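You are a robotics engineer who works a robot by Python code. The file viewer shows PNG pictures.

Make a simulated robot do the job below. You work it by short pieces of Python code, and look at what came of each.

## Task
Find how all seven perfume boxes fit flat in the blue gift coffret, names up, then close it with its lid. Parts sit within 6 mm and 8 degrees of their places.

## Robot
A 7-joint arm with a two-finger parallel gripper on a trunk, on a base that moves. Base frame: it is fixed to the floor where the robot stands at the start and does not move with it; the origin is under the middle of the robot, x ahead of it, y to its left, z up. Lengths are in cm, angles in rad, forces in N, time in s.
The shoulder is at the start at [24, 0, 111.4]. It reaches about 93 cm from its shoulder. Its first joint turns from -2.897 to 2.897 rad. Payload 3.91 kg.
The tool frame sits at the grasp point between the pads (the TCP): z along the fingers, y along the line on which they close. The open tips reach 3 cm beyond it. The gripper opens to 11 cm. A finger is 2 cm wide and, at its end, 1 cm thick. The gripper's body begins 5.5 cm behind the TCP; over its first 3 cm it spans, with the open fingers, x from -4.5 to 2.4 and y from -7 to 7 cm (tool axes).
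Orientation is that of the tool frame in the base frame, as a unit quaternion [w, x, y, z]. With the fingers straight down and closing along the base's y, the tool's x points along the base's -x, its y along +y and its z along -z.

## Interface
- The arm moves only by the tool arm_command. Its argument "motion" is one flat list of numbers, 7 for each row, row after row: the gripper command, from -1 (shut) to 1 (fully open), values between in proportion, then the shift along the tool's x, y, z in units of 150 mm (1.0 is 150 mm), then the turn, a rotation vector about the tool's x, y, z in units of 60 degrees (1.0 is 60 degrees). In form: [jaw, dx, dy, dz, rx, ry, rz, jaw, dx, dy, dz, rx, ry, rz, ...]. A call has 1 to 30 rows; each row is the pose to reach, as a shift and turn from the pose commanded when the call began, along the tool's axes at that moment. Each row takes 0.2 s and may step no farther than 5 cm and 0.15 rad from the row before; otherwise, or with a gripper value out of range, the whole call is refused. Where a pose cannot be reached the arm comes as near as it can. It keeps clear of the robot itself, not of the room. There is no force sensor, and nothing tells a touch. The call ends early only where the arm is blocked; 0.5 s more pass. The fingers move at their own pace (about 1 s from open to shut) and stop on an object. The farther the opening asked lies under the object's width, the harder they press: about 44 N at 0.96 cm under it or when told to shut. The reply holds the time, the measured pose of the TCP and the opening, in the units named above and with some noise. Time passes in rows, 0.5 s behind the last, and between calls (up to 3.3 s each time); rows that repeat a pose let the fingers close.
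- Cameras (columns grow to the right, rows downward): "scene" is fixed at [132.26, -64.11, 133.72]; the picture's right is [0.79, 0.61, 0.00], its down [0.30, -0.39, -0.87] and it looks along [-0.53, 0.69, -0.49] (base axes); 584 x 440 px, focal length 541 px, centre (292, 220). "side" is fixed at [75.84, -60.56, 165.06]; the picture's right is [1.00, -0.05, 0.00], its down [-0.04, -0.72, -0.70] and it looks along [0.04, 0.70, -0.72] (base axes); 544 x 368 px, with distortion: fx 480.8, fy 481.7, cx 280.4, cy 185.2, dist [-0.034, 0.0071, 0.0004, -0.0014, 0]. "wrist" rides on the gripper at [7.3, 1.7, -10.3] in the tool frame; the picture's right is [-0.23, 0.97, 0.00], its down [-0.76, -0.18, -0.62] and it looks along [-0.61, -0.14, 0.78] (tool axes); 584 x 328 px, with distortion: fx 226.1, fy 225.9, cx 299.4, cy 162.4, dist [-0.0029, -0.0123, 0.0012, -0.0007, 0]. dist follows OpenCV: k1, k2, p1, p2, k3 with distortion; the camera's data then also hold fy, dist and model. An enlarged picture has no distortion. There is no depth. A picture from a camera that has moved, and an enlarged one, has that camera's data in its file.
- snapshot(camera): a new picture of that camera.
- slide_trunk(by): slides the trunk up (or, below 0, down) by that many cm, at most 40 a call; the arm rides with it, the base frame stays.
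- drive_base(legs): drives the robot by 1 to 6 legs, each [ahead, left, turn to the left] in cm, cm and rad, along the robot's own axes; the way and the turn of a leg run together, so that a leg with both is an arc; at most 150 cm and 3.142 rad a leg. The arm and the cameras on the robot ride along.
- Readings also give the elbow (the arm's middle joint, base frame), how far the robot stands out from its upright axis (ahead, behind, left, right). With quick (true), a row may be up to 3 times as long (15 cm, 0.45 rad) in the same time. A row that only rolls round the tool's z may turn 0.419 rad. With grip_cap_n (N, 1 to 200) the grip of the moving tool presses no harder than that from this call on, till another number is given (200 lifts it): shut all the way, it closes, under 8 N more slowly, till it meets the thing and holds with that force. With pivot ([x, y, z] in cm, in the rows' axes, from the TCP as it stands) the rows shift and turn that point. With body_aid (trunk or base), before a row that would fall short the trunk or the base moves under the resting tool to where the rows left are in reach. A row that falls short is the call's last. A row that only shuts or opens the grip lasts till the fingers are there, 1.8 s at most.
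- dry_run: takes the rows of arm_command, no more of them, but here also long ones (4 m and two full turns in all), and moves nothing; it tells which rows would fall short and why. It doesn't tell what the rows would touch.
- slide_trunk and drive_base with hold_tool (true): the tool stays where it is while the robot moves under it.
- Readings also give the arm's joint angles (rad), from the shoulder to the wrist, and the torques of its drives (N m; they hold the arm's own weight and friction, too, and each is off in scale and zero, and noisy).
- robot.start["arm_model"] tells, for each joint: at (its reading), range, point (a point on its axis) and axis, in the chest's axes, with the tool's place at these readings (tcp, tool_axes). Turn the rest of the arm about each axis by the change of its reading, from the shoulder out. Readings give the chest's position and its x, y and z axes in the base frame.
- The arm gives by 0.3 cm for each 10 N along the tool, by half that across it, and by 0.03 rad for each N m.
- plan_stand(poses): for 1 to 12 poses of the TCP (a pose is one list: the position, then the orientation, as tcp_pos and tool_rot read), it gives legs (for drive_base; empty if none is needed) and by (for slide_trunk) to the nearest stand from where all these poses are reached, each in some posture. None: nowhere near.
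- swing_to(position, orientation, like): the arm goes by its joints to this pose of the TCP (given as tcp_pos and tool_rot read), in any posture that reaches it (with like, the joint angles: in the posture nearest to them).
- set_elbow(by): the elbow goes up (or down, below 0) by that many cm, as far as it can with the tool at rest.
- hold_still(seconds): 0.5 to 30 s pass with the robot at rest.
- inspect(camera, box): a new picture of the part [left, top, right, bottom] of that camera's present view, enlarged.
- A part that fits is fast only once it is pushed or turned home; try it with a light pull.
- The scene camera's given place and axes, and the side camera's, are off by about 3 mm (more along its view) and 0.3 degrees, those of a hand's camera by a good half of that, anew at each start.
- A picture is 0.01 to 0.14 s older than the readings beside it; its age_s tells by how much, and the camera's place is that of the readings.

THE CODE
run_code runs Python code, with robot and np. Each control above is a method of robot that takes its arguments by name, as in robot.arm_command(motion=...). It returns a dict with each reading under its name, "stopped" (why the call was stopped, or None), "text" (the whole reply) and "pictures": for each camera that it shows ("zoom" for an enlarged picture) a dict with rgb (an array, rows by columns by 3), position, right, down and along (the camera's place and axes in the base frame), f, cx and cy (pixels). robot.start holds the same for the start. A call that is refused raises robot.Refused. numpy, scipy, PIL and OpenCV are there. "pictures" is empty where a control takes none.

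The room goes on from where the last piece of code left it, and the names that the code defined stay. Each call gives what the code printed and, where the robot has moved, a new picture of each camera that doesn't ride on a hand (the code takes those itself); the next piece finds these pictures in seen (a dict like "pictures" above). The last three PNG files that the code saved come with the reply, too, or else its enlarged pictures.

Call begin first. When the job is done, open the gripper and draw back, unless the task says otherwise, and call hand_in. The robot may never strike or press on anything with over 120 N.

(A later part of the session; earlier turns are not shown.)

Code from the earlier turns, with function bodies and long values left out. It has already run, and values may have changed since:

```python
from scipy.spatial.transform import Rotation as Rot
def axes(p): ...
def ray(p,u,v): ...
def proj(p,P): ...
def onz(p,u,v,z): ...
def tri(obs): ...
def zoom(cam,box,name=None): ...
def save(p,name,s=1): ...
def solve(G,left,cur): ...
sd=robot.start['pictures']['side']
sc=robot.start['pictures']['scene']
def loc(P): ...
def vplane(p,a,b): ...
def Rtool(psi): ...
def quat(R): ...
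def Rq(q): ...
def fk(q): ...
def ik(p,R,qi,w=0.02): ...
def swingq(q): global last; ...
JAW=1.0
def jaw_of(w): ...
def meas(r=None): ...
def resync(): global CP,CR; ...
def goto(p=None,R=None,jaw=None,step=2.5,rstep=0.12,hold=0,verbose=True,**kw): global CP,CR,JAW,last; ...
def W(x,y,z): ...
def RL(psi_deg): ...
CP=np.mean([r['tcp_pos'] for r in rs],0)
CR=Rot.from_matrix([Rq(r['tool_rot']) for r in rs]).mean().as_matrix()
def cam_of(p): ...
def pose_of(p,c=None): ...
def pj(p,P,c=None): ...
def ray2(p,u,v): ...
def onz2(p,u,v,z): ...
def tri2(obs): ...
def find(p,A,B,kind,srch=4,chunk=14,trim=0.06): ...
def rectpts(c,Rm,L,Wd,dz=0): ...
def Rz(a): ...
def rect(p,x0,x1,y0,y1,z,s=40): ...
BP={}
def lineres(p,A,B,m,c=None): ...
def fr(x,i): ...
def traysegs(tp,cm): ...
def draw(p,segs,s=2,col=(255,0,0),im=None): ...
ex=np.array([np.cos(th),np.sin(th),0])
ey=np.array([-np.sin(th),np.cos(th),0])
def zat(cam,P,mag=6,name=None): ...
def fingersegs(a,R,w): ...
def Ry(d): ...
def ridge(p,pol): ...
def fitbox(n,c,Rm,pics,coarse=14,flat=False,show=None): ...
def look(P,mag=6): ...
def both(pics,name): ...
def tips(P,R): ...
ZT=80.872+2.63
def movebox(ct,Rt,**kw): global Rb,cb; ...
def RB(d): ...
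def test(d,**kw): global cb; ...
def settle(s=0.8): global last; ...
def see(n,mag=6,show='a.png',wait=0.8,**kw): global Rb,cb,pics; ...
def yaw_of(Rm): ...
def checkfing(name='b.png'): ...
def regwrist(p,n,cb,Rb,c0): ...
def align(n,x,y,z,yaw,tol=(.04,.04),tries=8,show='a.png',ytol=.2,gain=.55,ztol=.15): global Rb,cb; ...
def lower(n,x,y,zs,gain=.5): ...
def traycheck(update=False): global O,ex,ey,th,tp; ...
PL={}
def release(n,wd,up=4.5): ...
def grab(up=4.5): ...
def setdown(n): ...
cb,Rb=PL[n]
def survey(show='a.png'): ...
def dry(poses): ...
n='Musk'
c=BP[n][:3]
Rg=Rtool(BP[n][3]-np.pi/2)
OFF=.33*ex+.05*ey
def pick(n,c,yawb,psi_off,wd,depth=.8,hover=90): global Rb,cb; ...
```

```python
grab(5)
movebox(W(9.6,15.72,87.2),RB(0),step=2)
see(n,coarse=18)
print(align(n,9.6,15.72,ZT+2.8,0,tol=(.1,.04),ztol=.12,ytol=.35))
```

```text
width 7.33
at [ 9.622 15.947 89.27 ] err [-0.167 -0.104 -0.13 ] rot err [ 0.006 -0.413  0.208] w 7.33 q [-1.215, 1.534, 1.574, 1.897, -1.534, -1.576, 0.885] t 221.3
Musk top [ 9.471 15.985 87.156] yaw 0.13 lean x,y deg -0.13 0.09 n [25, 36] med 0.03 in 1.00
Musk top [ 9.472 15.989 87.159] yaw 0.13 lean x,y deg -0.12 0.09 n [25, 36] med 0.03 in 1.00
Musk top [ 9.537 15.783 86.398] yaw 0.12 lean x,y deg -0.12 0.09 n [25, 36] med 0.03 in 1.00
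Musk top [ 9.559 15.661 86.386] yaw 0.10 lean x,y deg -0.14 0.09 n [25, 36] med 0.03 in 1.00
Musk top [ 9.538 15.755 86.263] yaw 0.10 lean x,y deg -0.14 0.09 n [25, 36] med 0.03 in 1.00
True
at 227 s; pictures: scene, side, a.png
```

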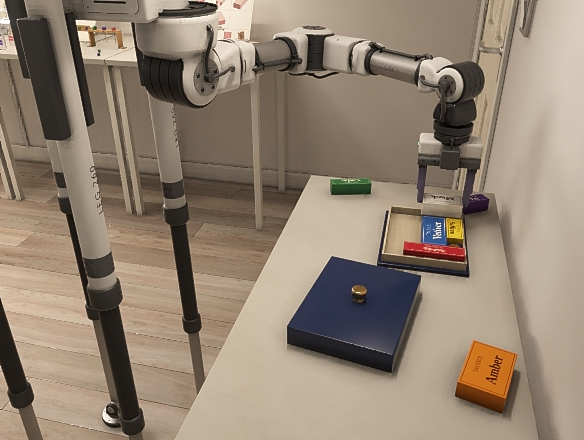

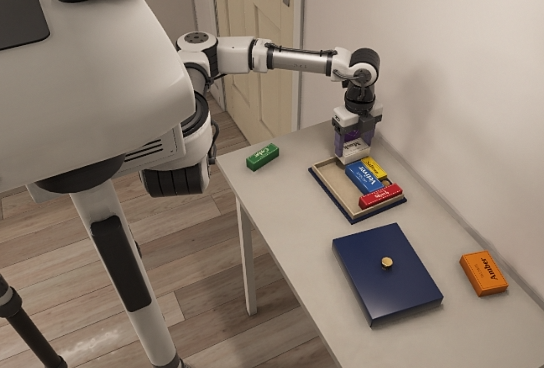

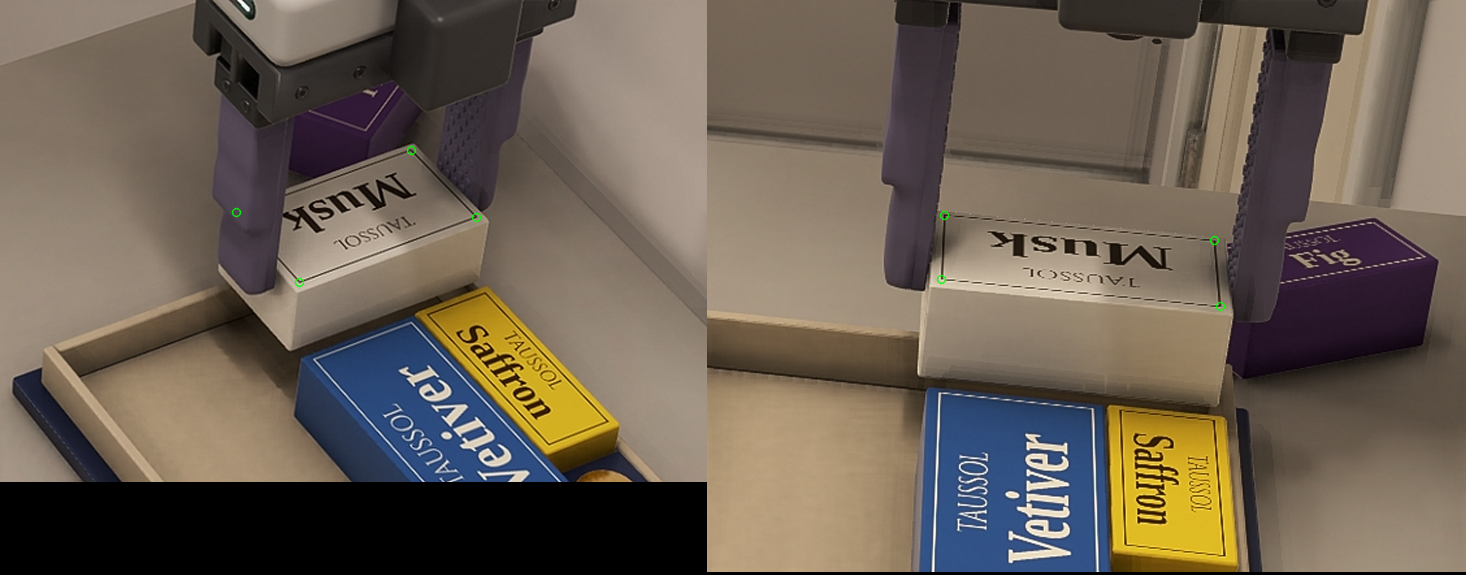

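```python
ok=lower(n,9.6,15.76,[ZT+2.35]) and lower(n,9.6,15.68,[ZT+1.8,ZT+1.25,ZT+.7,ZT+.3])
if ok:
    print(align(n,9.84,15.75,ZT+.2,0,tol=(.03,.07),ytol=.35,tries=6));traycheck()
```

```text
Musk top [ 9.643 15.802 85.939] yaw 0.13 lean x,y deg -0.12 0.09 n [25, 36] med 0.03 in 1.00
Musk top [ 9.621 15.679 85.346] yaw 0.10 lean x,y deg -0.15 0.09 n [25, 36] med 0.04 in 1.00
Musk top [ 9.64  15.691 84.676] yaw 0.12 lean x,y deg -0.13 0.09 n [25, 36] med 0.03 in 1.00
Musk top [ 9.605 15.774 84.189] yaw 0.12 lean x,y deg -0.13 0.09 n [25, 36] med 0.04 in 1.00
Musk top [ 9.634 15.698 83.814] yaw 0.13 lean x,y deg -0.12 0.09 n [25, 36] med 0.04 in 1.00
Musk top [ 9.633 15.685 83.822] yaw 0.14 lean x,y deg -0.12 0.09 n [25, 36] med 0.04 in 1.00
Musk top [ 9.755 15.614 83.696] yaw 0.13 lean x,y deg -0.11 0.09 n [25, 36] med 0.03 in 1.00
Musk top [ 9.827 15.727 83.744] yaw 0.13 lean x,y deg -0.13 0.10 n [25, 36] med 0.04 in 1.00
True
tray shift [-0.001  0.   ] deg 0.01
at 240 s; pictures: scene, side, a.png
```

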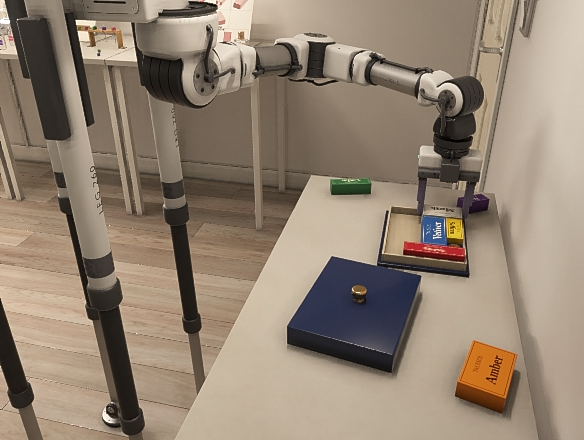

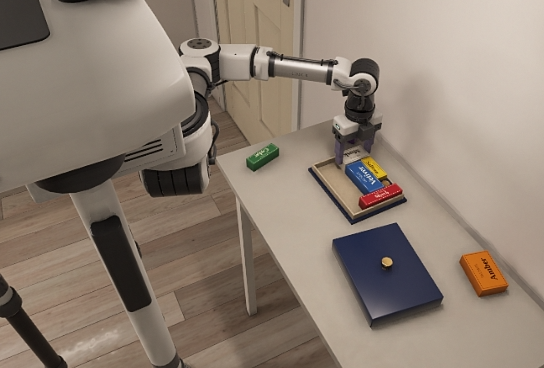

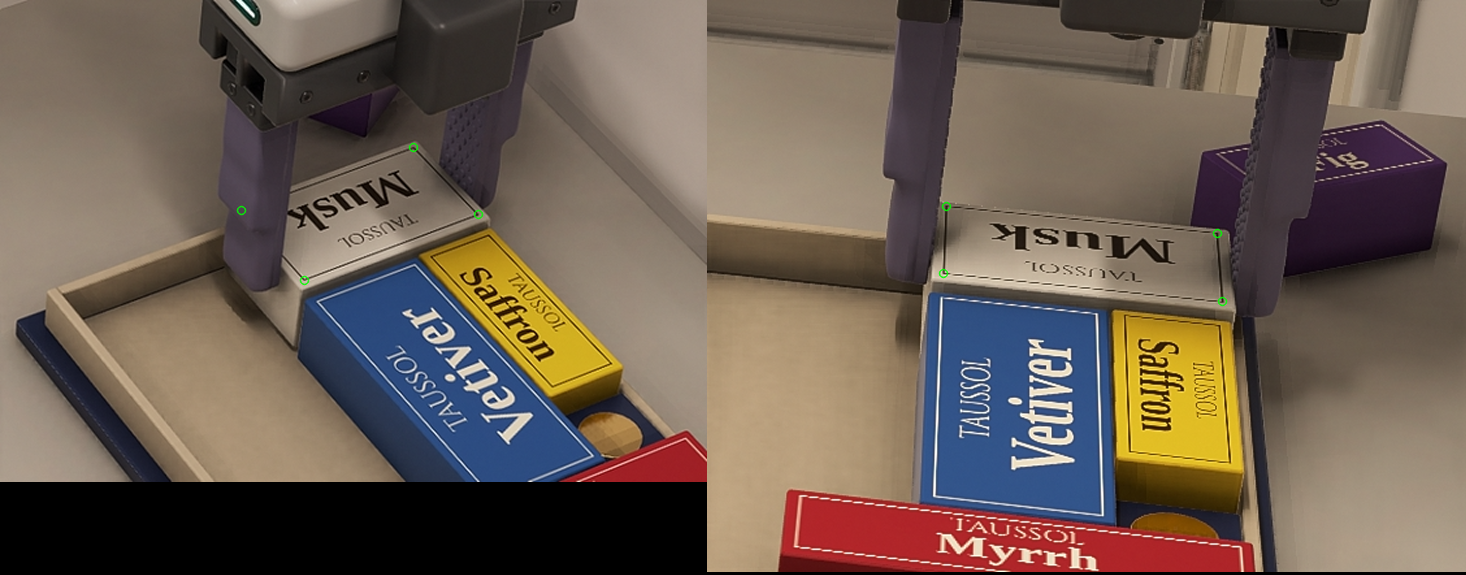

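```python
setdown(n);release(n,8.4)
n='Amber';c=BP[n][:3];Rg=Rtool(BP[n][3]+np.pi/2)@Ry(-18);tip=c+OFF;tip[2]=81.3
goto(np.r_[CP[:2],93],verbose=False)
goto(W(9,-15,93),Rg,jaw=jaw_of(10.8))
goto(tips(tip+[0,0,3],Rg),Rg,step=1.5);settle()
both(look(tip+[0,0,6],3),'a.png');checkfing()
```

```text
Musk top [ 9.832 15.733 83.619] yaw 0.13 lean x,y deg -0.14 0.09 n [25, 36] med 0.04 in 1.00
tray shift [-0.001  0.   ] deg 0.01
Musk top [ 9.833 15.728 83.495] yaw 0.12 lean x,y deg 0.05 0.02 n [30, 36] med 0.03 in 1.00
at [  9.048 -15.052  93.12 ] err [ 0.065 -0.028  0.12 ] rot err [ 0.178 -0.117  0.452] w 10.81 q [-0.63, 1.529, 1.511, 2.073, -1.271, -1.52, -1.173] t 248.9
at [ 14.925 -25.001  87.07 ] err [-0.012 -0.    -0.083] rot err [ 0.022 -0.111 -0.044] w 10.81 q [-0.321, 1.461, 1.593, 1.705, -1.173, -1.429, -1.138] t 251.1
Traceback (most recent call last):
  File "code53", line 7, in <module>
    both(look(tip+[0,0,6],3),'a.png');checkfing()
         ~~~~^^^^^^^^^^^^^^^
  File "code30", line 45, in look
    def look(P,mag=6): return [zat('side',P,mag),zat('scene',P,mag)]
                               ~~~^^^^^^^^^^^^^^
  File "code29", line 7, in zat
    p=zoom(cam,[np.floor(u-bw),np.floor(v-bh),np.ceil(u+bw),np.ceil(v+bh)])
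  File "code2", line 28, in zoom
    p=robot.inspect(camera=cam,box=[int(b) for b in box])['pictures']['zoom']
      ~~~~~~~~~~~~~^^^^^^^^^^^^^^^^^^^^^^^^^^^^^^^^^^^^^^
Refused: 584 is not a number from 0 to 544
at 252 s; pictures: scene, side, a.png
```

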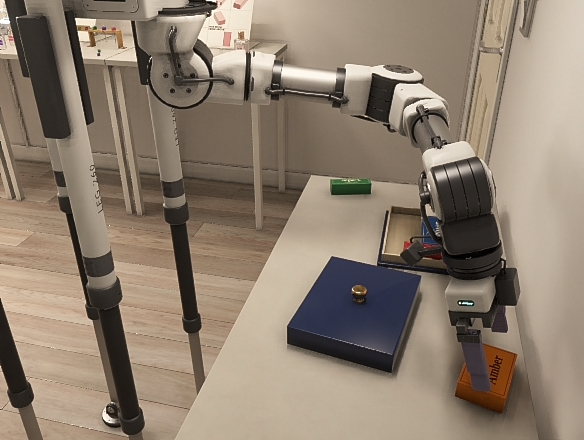

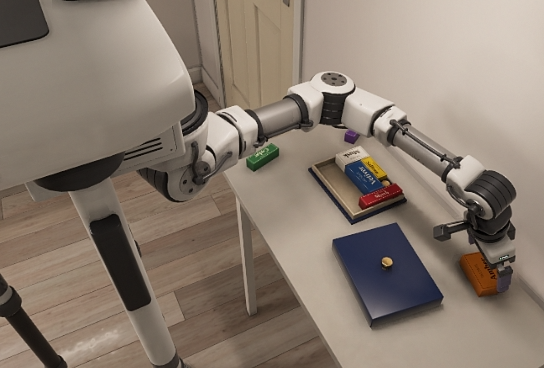

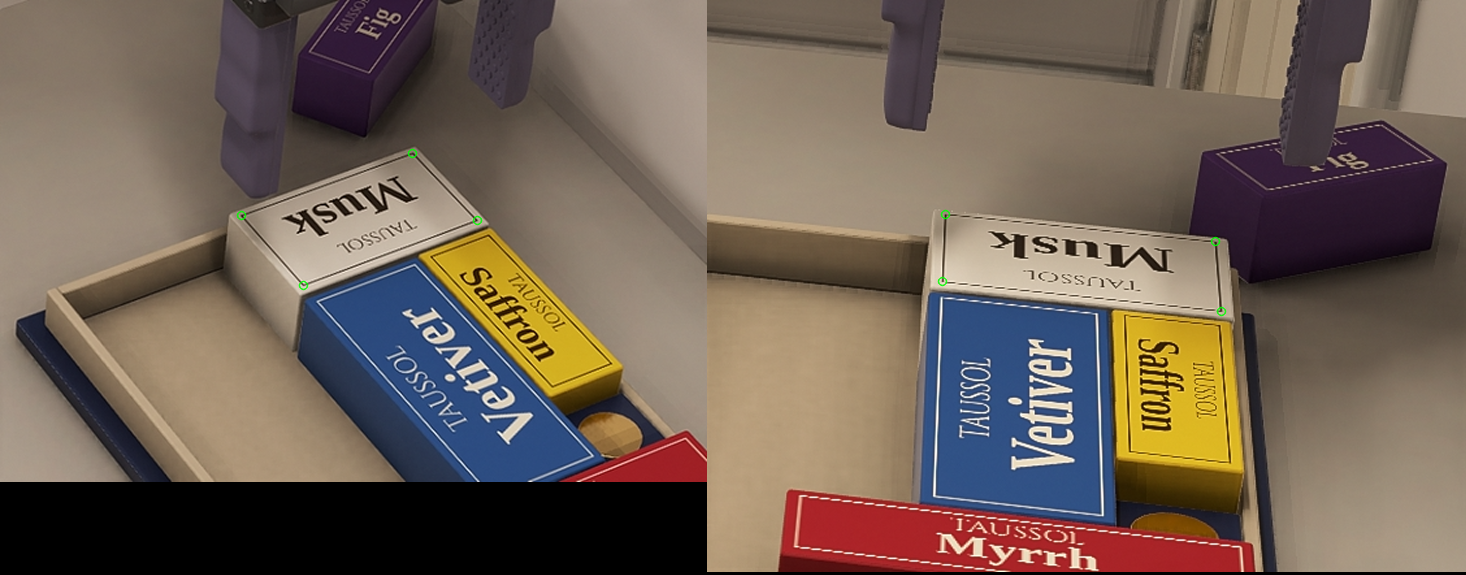

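```python
def zat(cam,P,mag=6,name=None):
    full=sd if cam=='side' else sc;h,w=full['rgb'].shape[:2]
    u,v=proj(full,P)[0];bw,bh=w/mag/2,h/mag/2
    u=np.clip(u,bw+1,w-bw-1);v=np.clip(v,bh+1,h-bh-1)
    p=zoom(cam,[np.floor(u-bw),np.floor(v-bh),np.ceil(u+bw),np.ceil(v+bh)])
    if name: save(p,name,2)
    return p
checkfing('a.png')
save(robot.snapshot(camera='wrist')['pictures']['wrist'],'b.png',2)
```

```text
at 252 s; pictures: a.png, b.png
```

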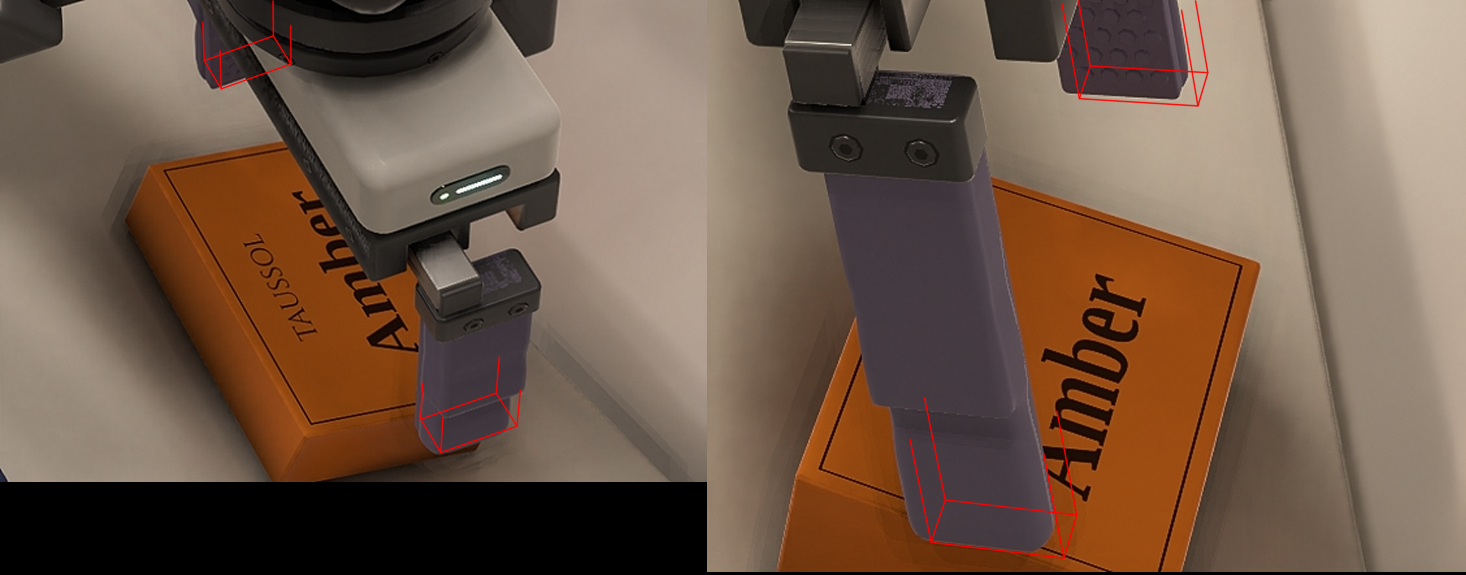

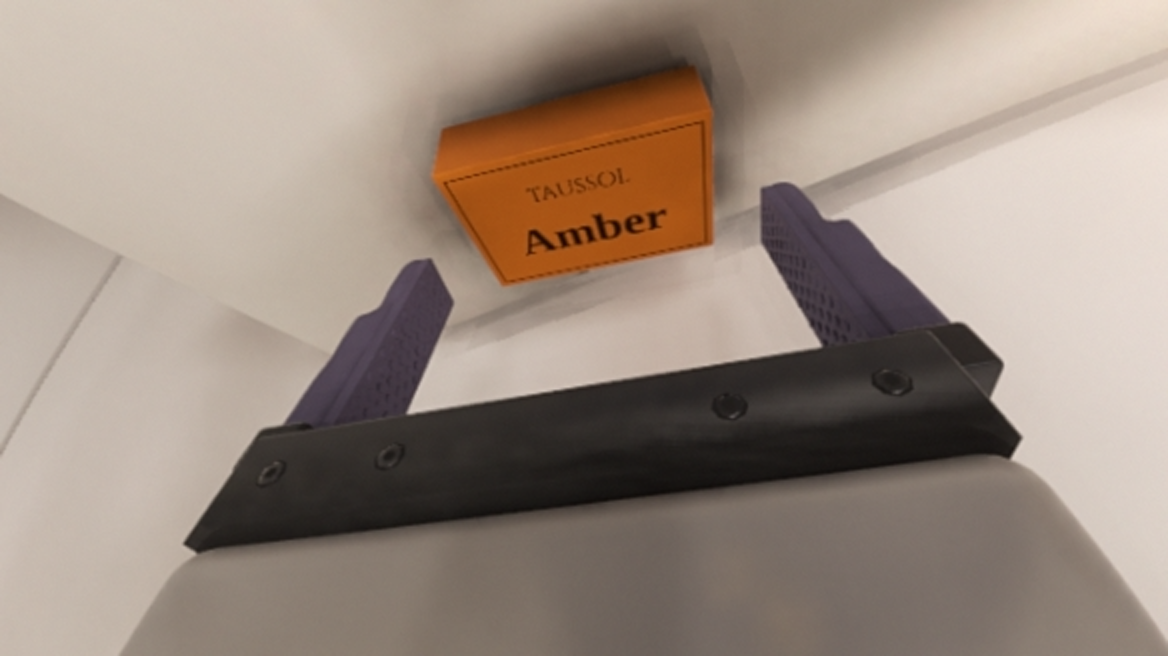

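```python
ZTB=82.70
goto(tips(tip,Rg),Rg,step=.7);settle(.5)
cb,Rb=c.copy(),Rz(BP[n][3])
grab(2.5)
movebox(W(12.5,-12,84.2),RB(-90),step=2)
see(n,coarse=22)
movebox(np.r_[cb[:2],ZTB+.3],RB(-90),step=.4,verbose=False);see(n)
movebox(np.r_[cb[:2],ZTB],Rb,step=.15,verbose=False);see(n)
```

```text
at [ 14.856 -24.959  84.03 ] err [-0.092  0.01  -0.123] rot err [ 0.031 -0.224 -0.045] w 10.81 q [-0.321, 1.415, 1.628, 1.695, -1.121, -1.396, -1.141] t 253.2
width 8.84
at [ 11.955 -11.943  85.69 ] err [ 0.103 -0.04   0.041] rot err [-0.077 -0.151  0.009] w 8.84 q [-0.654, 1.452, 1.648, 1.997, -1.122, -1.482, -1.365] t 259.3
Amber top [ 12.561 -11.964  84.247] yaw -90.14 lean x,y deg 0.08 0.11 n [21, 39] med 0.02 in 1.00
Amber top [ 12.528 -11.871  82.944] yaw -89.65 lean x,y deg 0.12 0.09 n [20, 39] med 0.02 in 1.00
Amber top [ 12.543 -11.868  82.713] yaw -89.66 lean x,y deg 0.09 0.06 n [20, 39] med 0.03 in 1.00
at 263 s; pictures: scene, side, a.png
```

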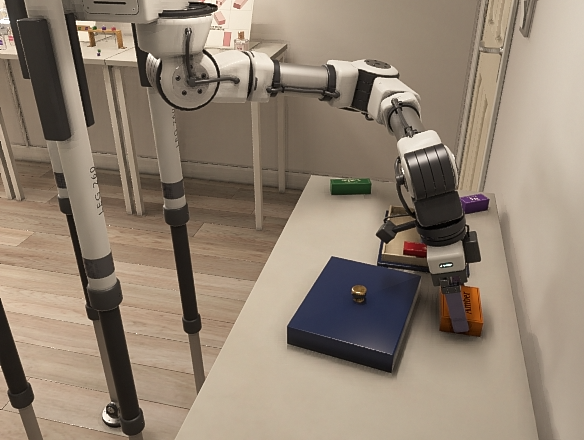

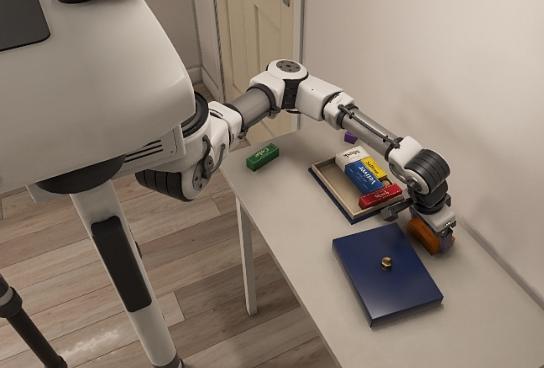

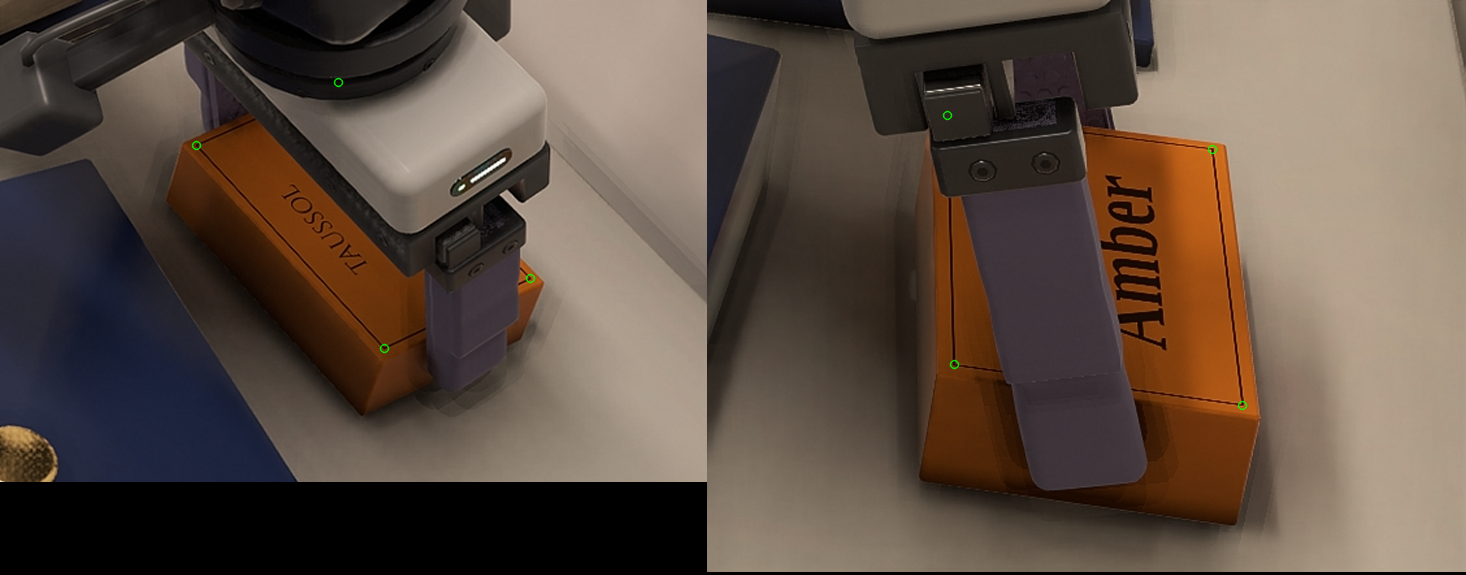

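```python
goto(jaw=jaw_of(10.5),hold=3,verbose=False);goto(CP+[0,0,3],step=1,verbose=False);see(n)
pick(n,cb,yaw_of(Rb),90,10.5,hover=87.5)
```

```text
Amber top [ 12.546 -11.867  82.708] yaw -89.65 lean x,y deg 0.02 0.04 n [31, 44] med 0.03 in 1.00
at [ 12.782 -11.691  84.9  ] err [-0.138  0.077 -0.008] rot err [ 0.049 -0.224  0.179] w 10.57 q [-0.579, 1.426, 1.587, 1.747, -1.422, -1.581, -1.178] t 270.6
at 271 s; pictures: scene, side, a.png, b.png
```

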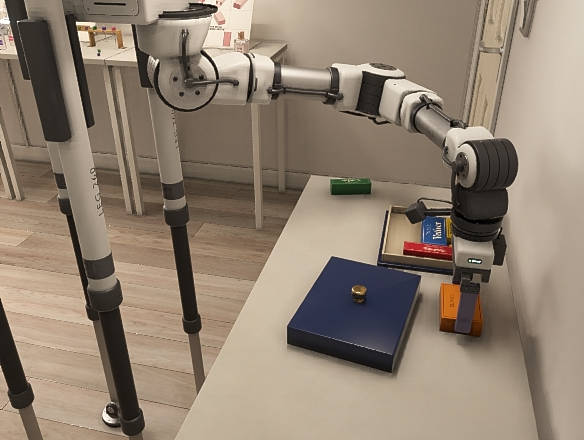

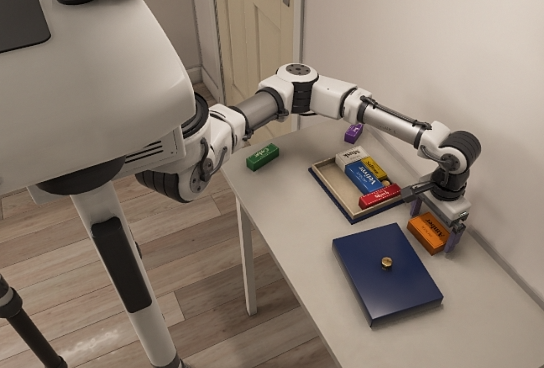

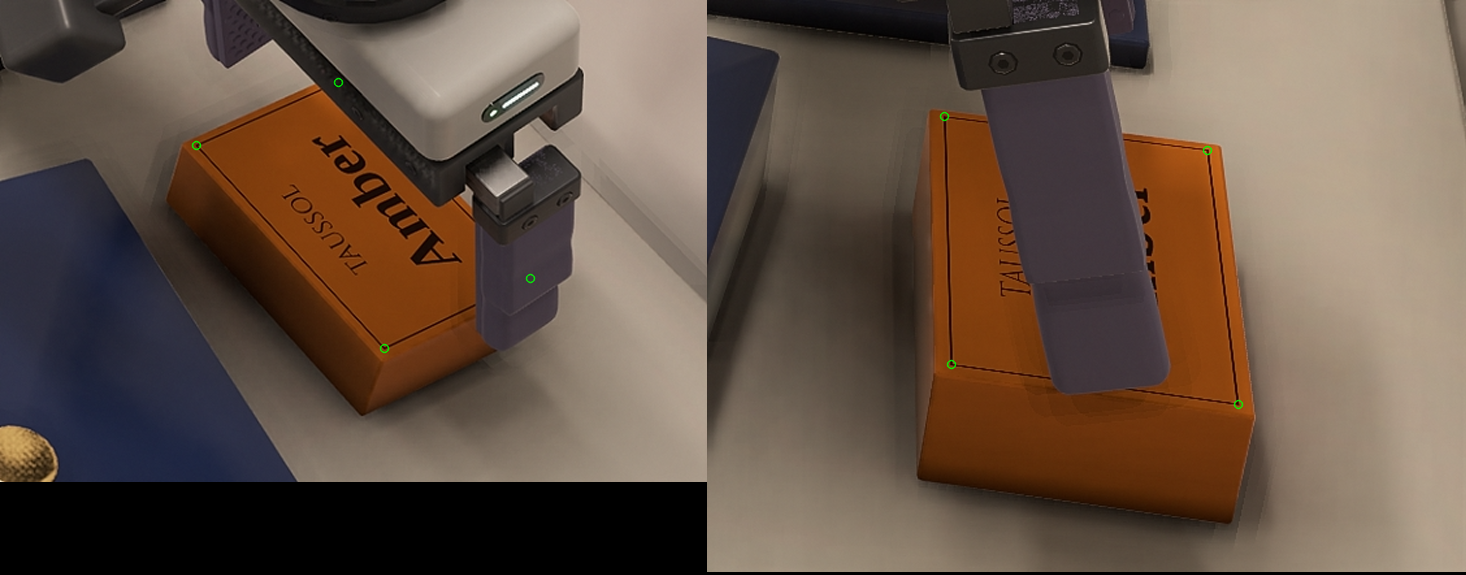

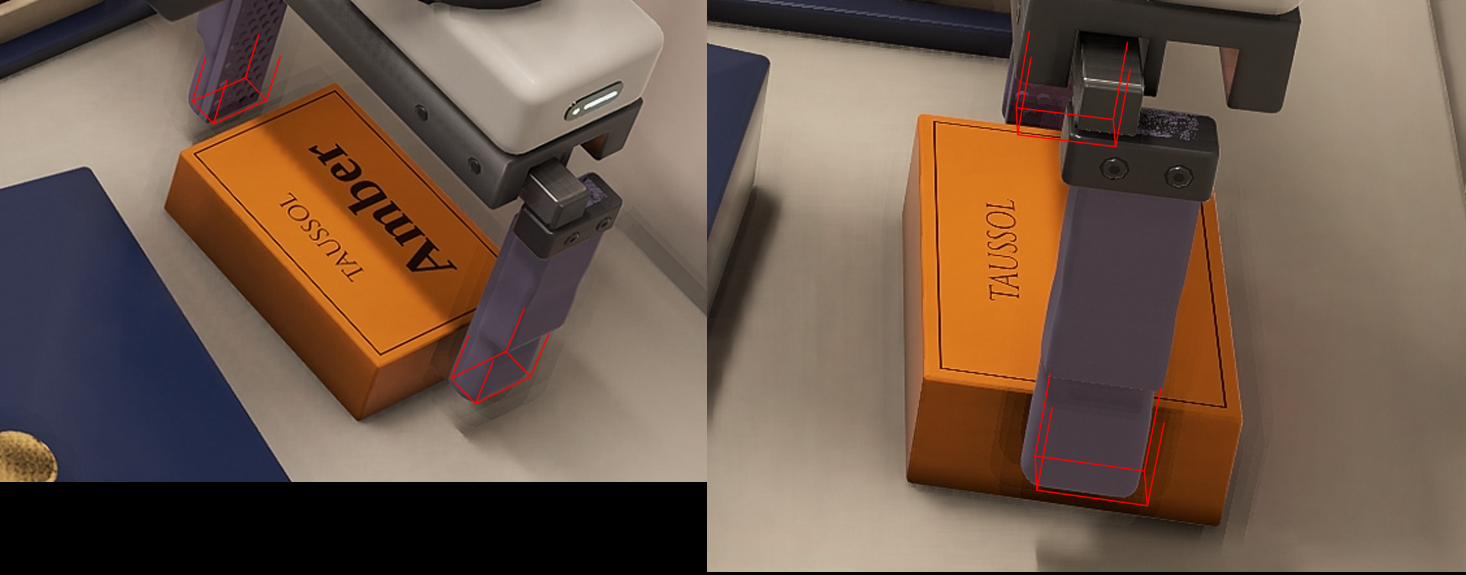

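```python
grab(5.3)
movebox(W(3.04,13.3,87.6),RB(-90),step=2)
see(n,coarse=18)
print(align(n,3.02,13.3,ZT+2.8,-90,tol=(.05,.12),ztol=.12,ytol=.33))
```

```text
width 8.85
at [ 3.159 13.171 89.57 ] err [-0.119 -0.248 -0.23 ] rot err [ 0.16  -0.2    0.301] w 8.85 q [-1.314, 1.457, 1.536, 2.143, -1.491, -1.658, -0.831] t 278.4
Amber top [ 3.025 13.187 87.483] yaw -89.64 lean x,y deg 0.04 0.06 n [27, 27] med 0.04 in 1.00
Amber top [ 3.024 13.185 87.475] yaw -89.65 lean x,y deg -0.05 0.14 n [27, 27] med 0.06 in 0.91
Amber top [ 3.102 13.407 86.495] yaw -90.14 lean x,y deg 0.02 0.06 n [24, 27] med 0.03 in 1.00
Amber top [ 3.042 13.284 86.411] yaw -90.14 lean x,y deg 0.03 0.05 n [25, 27] med 0.03 in 1.00
True
at 283 s; pictures: scene, side, a.png
```

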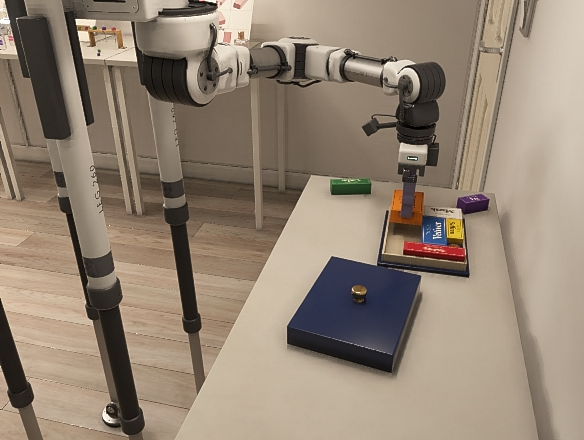

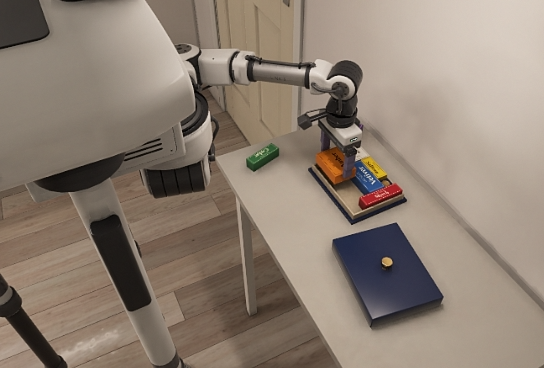

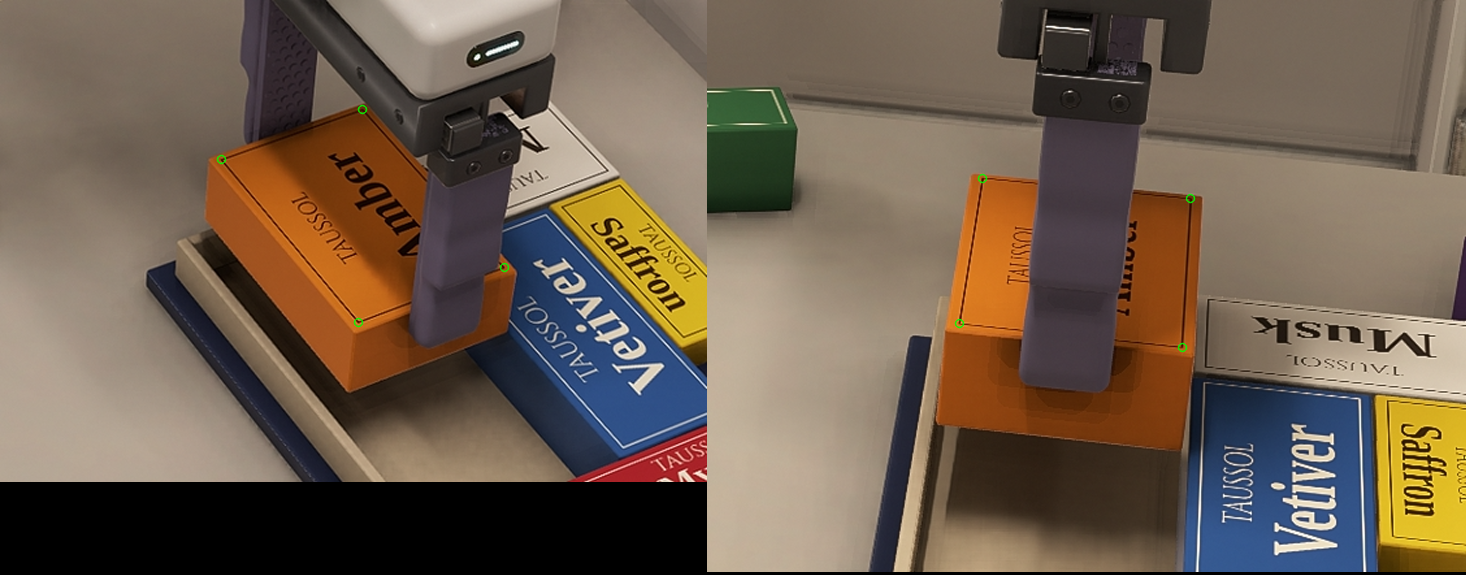

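```python
ok=lower(n,3.0,13.3,[ZT+2.35]) and lower(n,3.07,13.3,[ZT+1.8,ZT+1.25,ZT+.7,ZT+.3])
if ok:
    print(align(n,3.02,13.59,ZT+.2,-90,tol=(.08,.03),ytol=.35,tries=6));traycheck()
```

```text
Amber top [ 2.914 13.265 85.884] yaw -90.14 lean x,y deg 0.03 0.05 n [25, 28] med 0.04 in 1.00
Amber top [ 3.097 13.201 85.329] yaw -90.14 lean x,y deg 0.05 0.06 n [24, 27] med 0.03 in 1.00
Amber top [ 3.076 13.367 84.662] yaw -90.15 lean x,y deg -0.04 0.07 n [24, 27] med 0.08 in 1.00
Amber top [ 3.116 13.246 84.296] yaw -90.14 lean x,y deg 0.03 0.05 n [25, 27] med 0.03 in 1.00
Amber top [ 3.06  13.39  83.804] yaw -90.13 lean x,y deg 0.07 0.06 n [24, 27] med 0.03 in 1.00
Amber top [ 3.061 13.367 83.82 ] yaw -90.14 lean x,y deg 0.06 0.05 n [25, 26] med 0.03 in 1.00
Amber top [ 3.018 13.582 83.77 ] yaw -90.13 lean x,y deg 0.07 0.05 n [24, 27] med 0.03 in 1.00
True
tray shift [ 0.001 -0.   ] deg -0.01
at 295 s; pictures: scene, side, a.png
```

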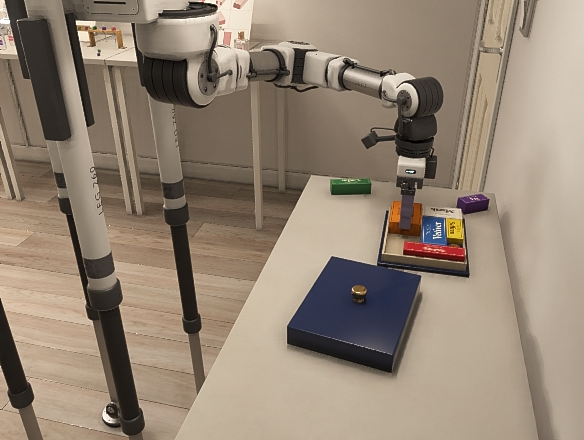

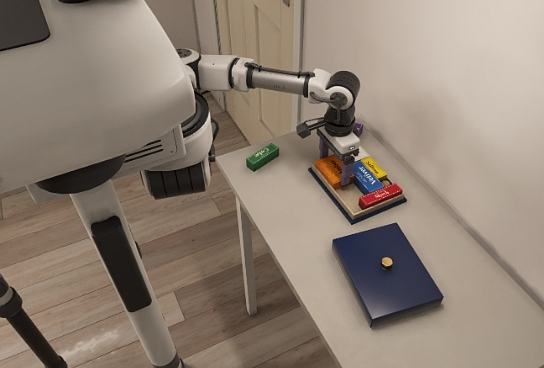

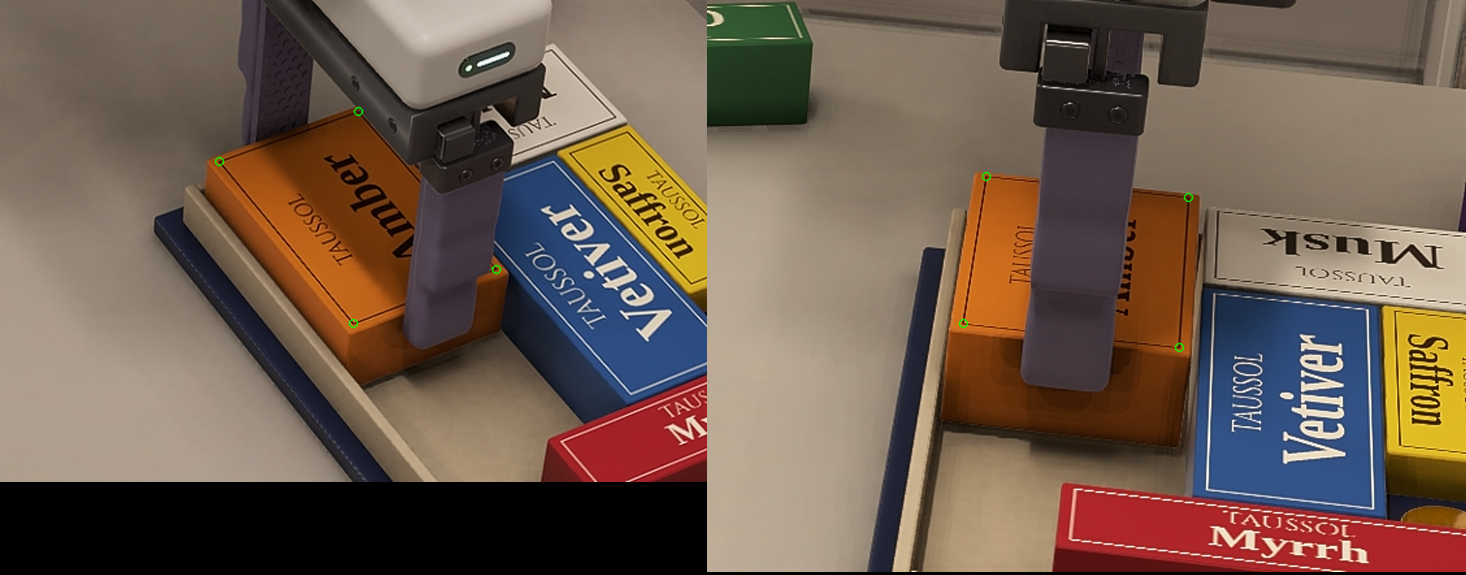

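```python
setdown(n);release(n,9.9)
n='Cedar';u=Rz(BP[n][3])[:,0]
pick(n,BP[n][:3]-.5*u,BP[n][3],0,4.8);cb=BP[n][:3].copy()
```

```text
Amber top [ 3.109 13.6   83.497] yaw -90.13 lean x,y deg 0.06 0.05 n [24, 26] med 0.04 in 1.00
tray shift [ 0.001 -0.   ] deg -0.01
Amber top [ 3.106 13.603 83.494] yaw -90.13 lean x,y deg 0.03 0.05 n [34, 34] med 0.03 in 1.00
at [-9.935 27.21  84.82 ] err [ 0.039 -0.162 -0.084] rot err [-0.068 -0.147  0.215] w 4.74 q [-1.902, 1.4, 1.655, 2.3, -1.389, -1.621, -0.691] t 305.6
at 306 s; pictures: scene, side, a.png, b.png
```

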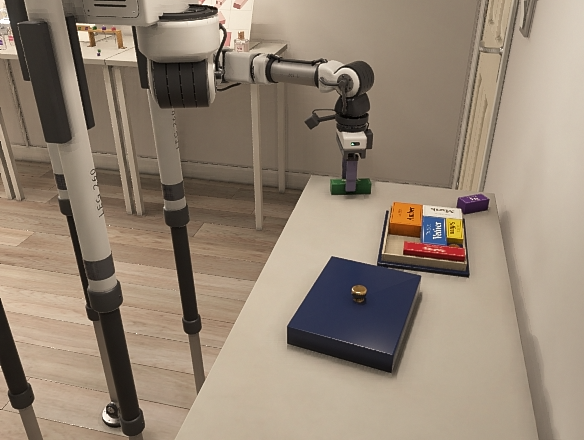

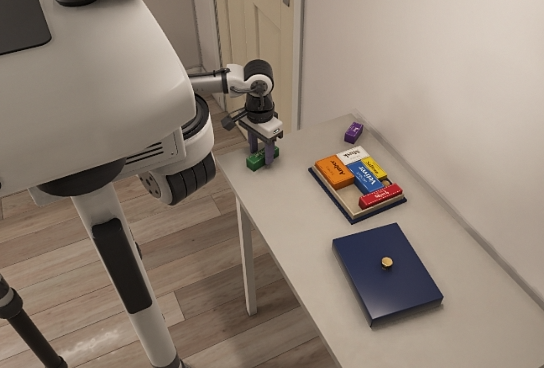

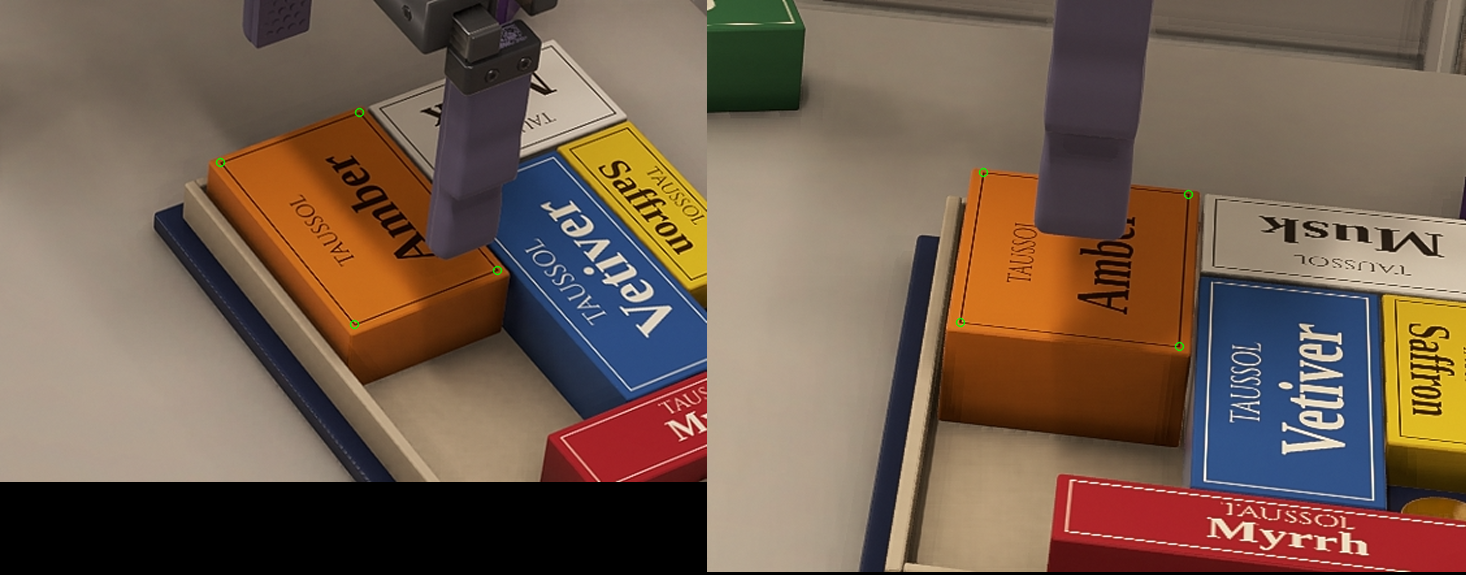

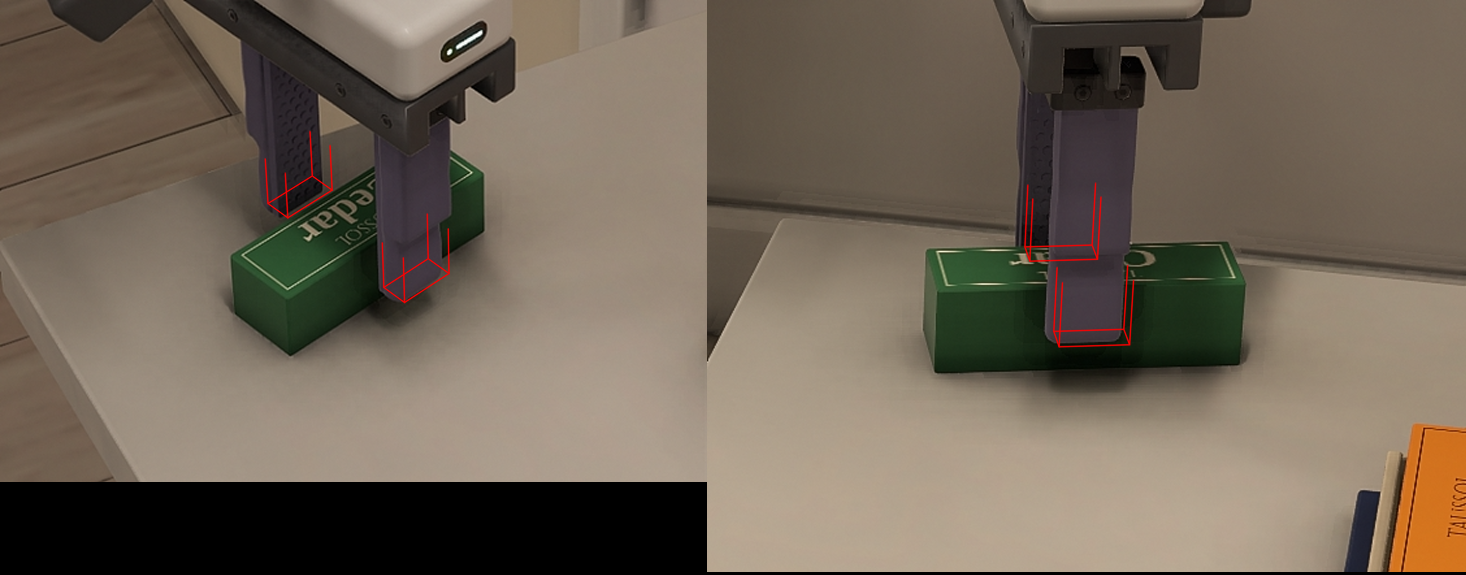

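```python
grab(5.3)
movebox(W(-2,14,88),RB(-50),step=2,verbose=False)
movebox(W(1.52,4.52,87.4),RB(-90),step=2)
see(n,coarse=18)
print(align(n,1.52,4.52,ZT+2.8,-90,tol=(.05,.05),ztol=.12,ytol=.33))
```

```text
width 2.82
at [ 1.374  4.672 89.53 ] err [-0.084 -0.057 -0.07 ] rot err [ 0.13  -0.221 -0.051] w 2.82 q [-1.155, 1.496, 1.529, 2.244, -1.532, -1.646, 0.483] t 314.3
Cedar top [ 1.201  4.169 87.361] yaw -89.70 lean x,y deg -0.31 0.01 n [23, 28] med 0.04 in 0.92
Cedar top [ 1.202  4.201 87.346] yaw -89.71 lean x,y deg -0.32 -0.01 n [22, 28] med 0.03 in 0.94
Cedar top [ 1.474  4.464 86.464] yaw -89.70 lean x,y deg -0.35 0.01 n [22, 28] med 0.04 in 1.00
Cedar top [ 1.525  4.44  86.395] yaw -90.20 lean x,y deg -0.33 0.00 n [22, 28] med 0.03 in 1.00
Cedar top [ 1.527  4.442 86.278] yaw -90.20 lean x,y deg -0.34 0.00 n [22, 28] med 0.04 in 1.00
Cedar top [ 1.505  4.583 86.236] yaw -90.21 lean x,y deg -0.33 -0.01 n [22, 28] med 0.03 in 0.94
Cedar top [ 1.506  4.539 86.262] yaw -90.20 lean x,y deg -0.34 0.00 n [22, 28] med 0.04 in 1.00
True
at 323 s; pictures: scene, side, a.png
```

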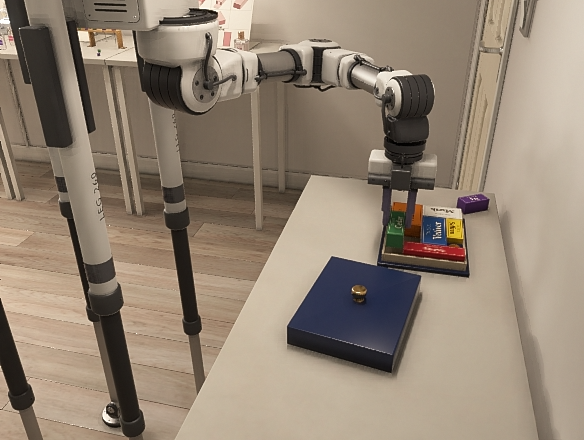

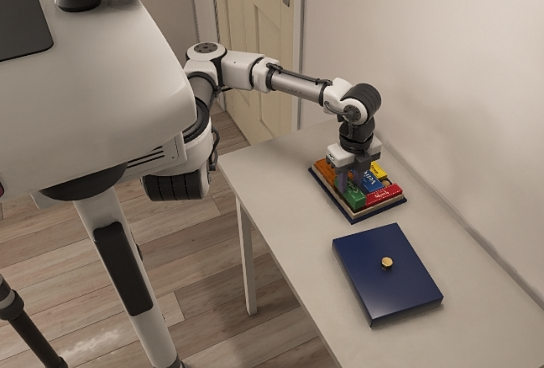

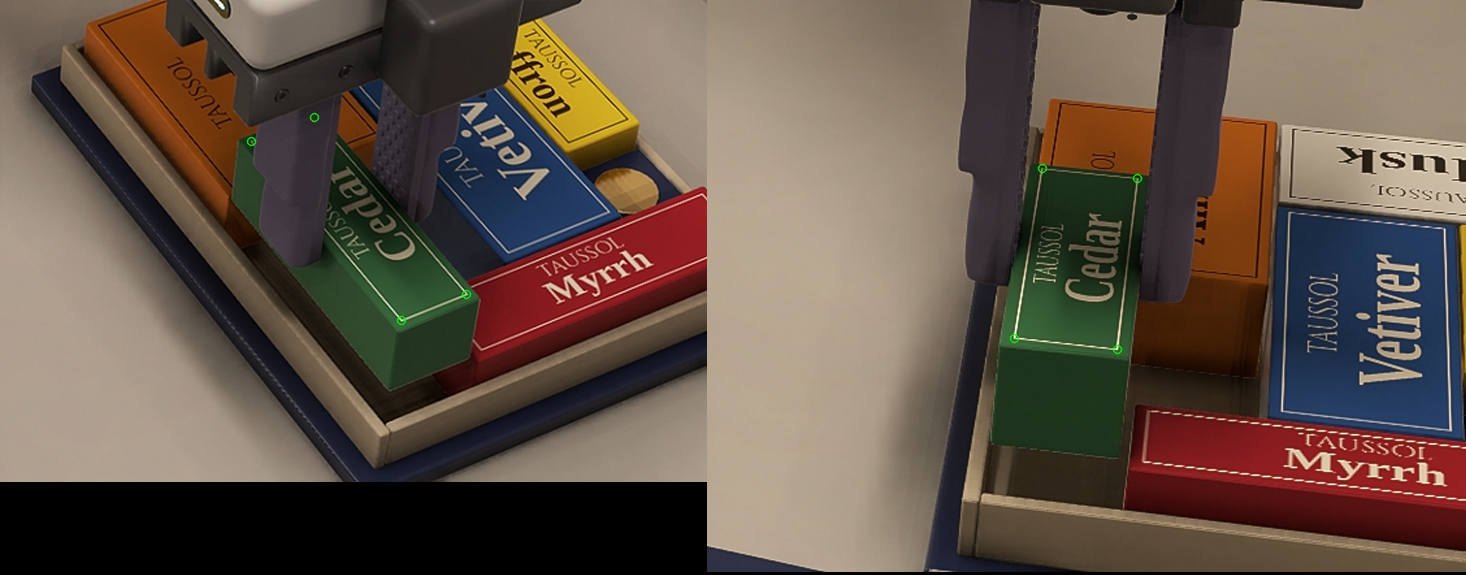

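```python
ok=lower(n,1.52,4.52,[ZT+2.35]) and lower(n,1.58,4.58,[ZT+1.8,ZT+1.25,ZT+.7,ZT+.35])
if ok:
    print(align(n,1.42,4.52,ZT+.22,-90,tol=(.04,.08),ytol=.35,tries=6));traycheck()
```

```text
Cedar top [ 1.539  4.486 85.874] yaw -90.21 lean x,y deg -0.33 -0.01 n [22, 28] med 0.04 in 0.94
Cedar top [ 1.521  4.537 85.348] yaw -90.21 lean x,y deg -0.33 -0.00 n [22, 28] med 0.04 in 1.00
Cedar top [ 1.615  4.538 84.722] yaw -90.21 lean x,y deg -0.34 0.01 n [22, 28] med 0.04 in 1.00
Cedar top [ 1.527  4.532 84.25 ] yaw -90.22 lean x,y deg -0.34 0.00 n [22, 28] med 0.04 in 1.00
Cedar top [ 1.622  4.586 83.825] yaw -90.22 lean x,y deg -0.31 -0.01 n [22, 28] med 0.04 in 0.94
Cedar top [ 1.622  4.55  83.846] yaw -90.21 lean x,y deg -0.31 0.01 n [22, 28] med 0.04 in 1.00
Cedar top [ 1.42   4.511 83.827] yaw -90.14 lean x,y deg -0.40 -0.01 n [22, 28] med 0.04 in 1.00
True
tray shift [ 0.003 -0.001] deg 0.00
at 334 s; pictures: scene, side, a.png
```

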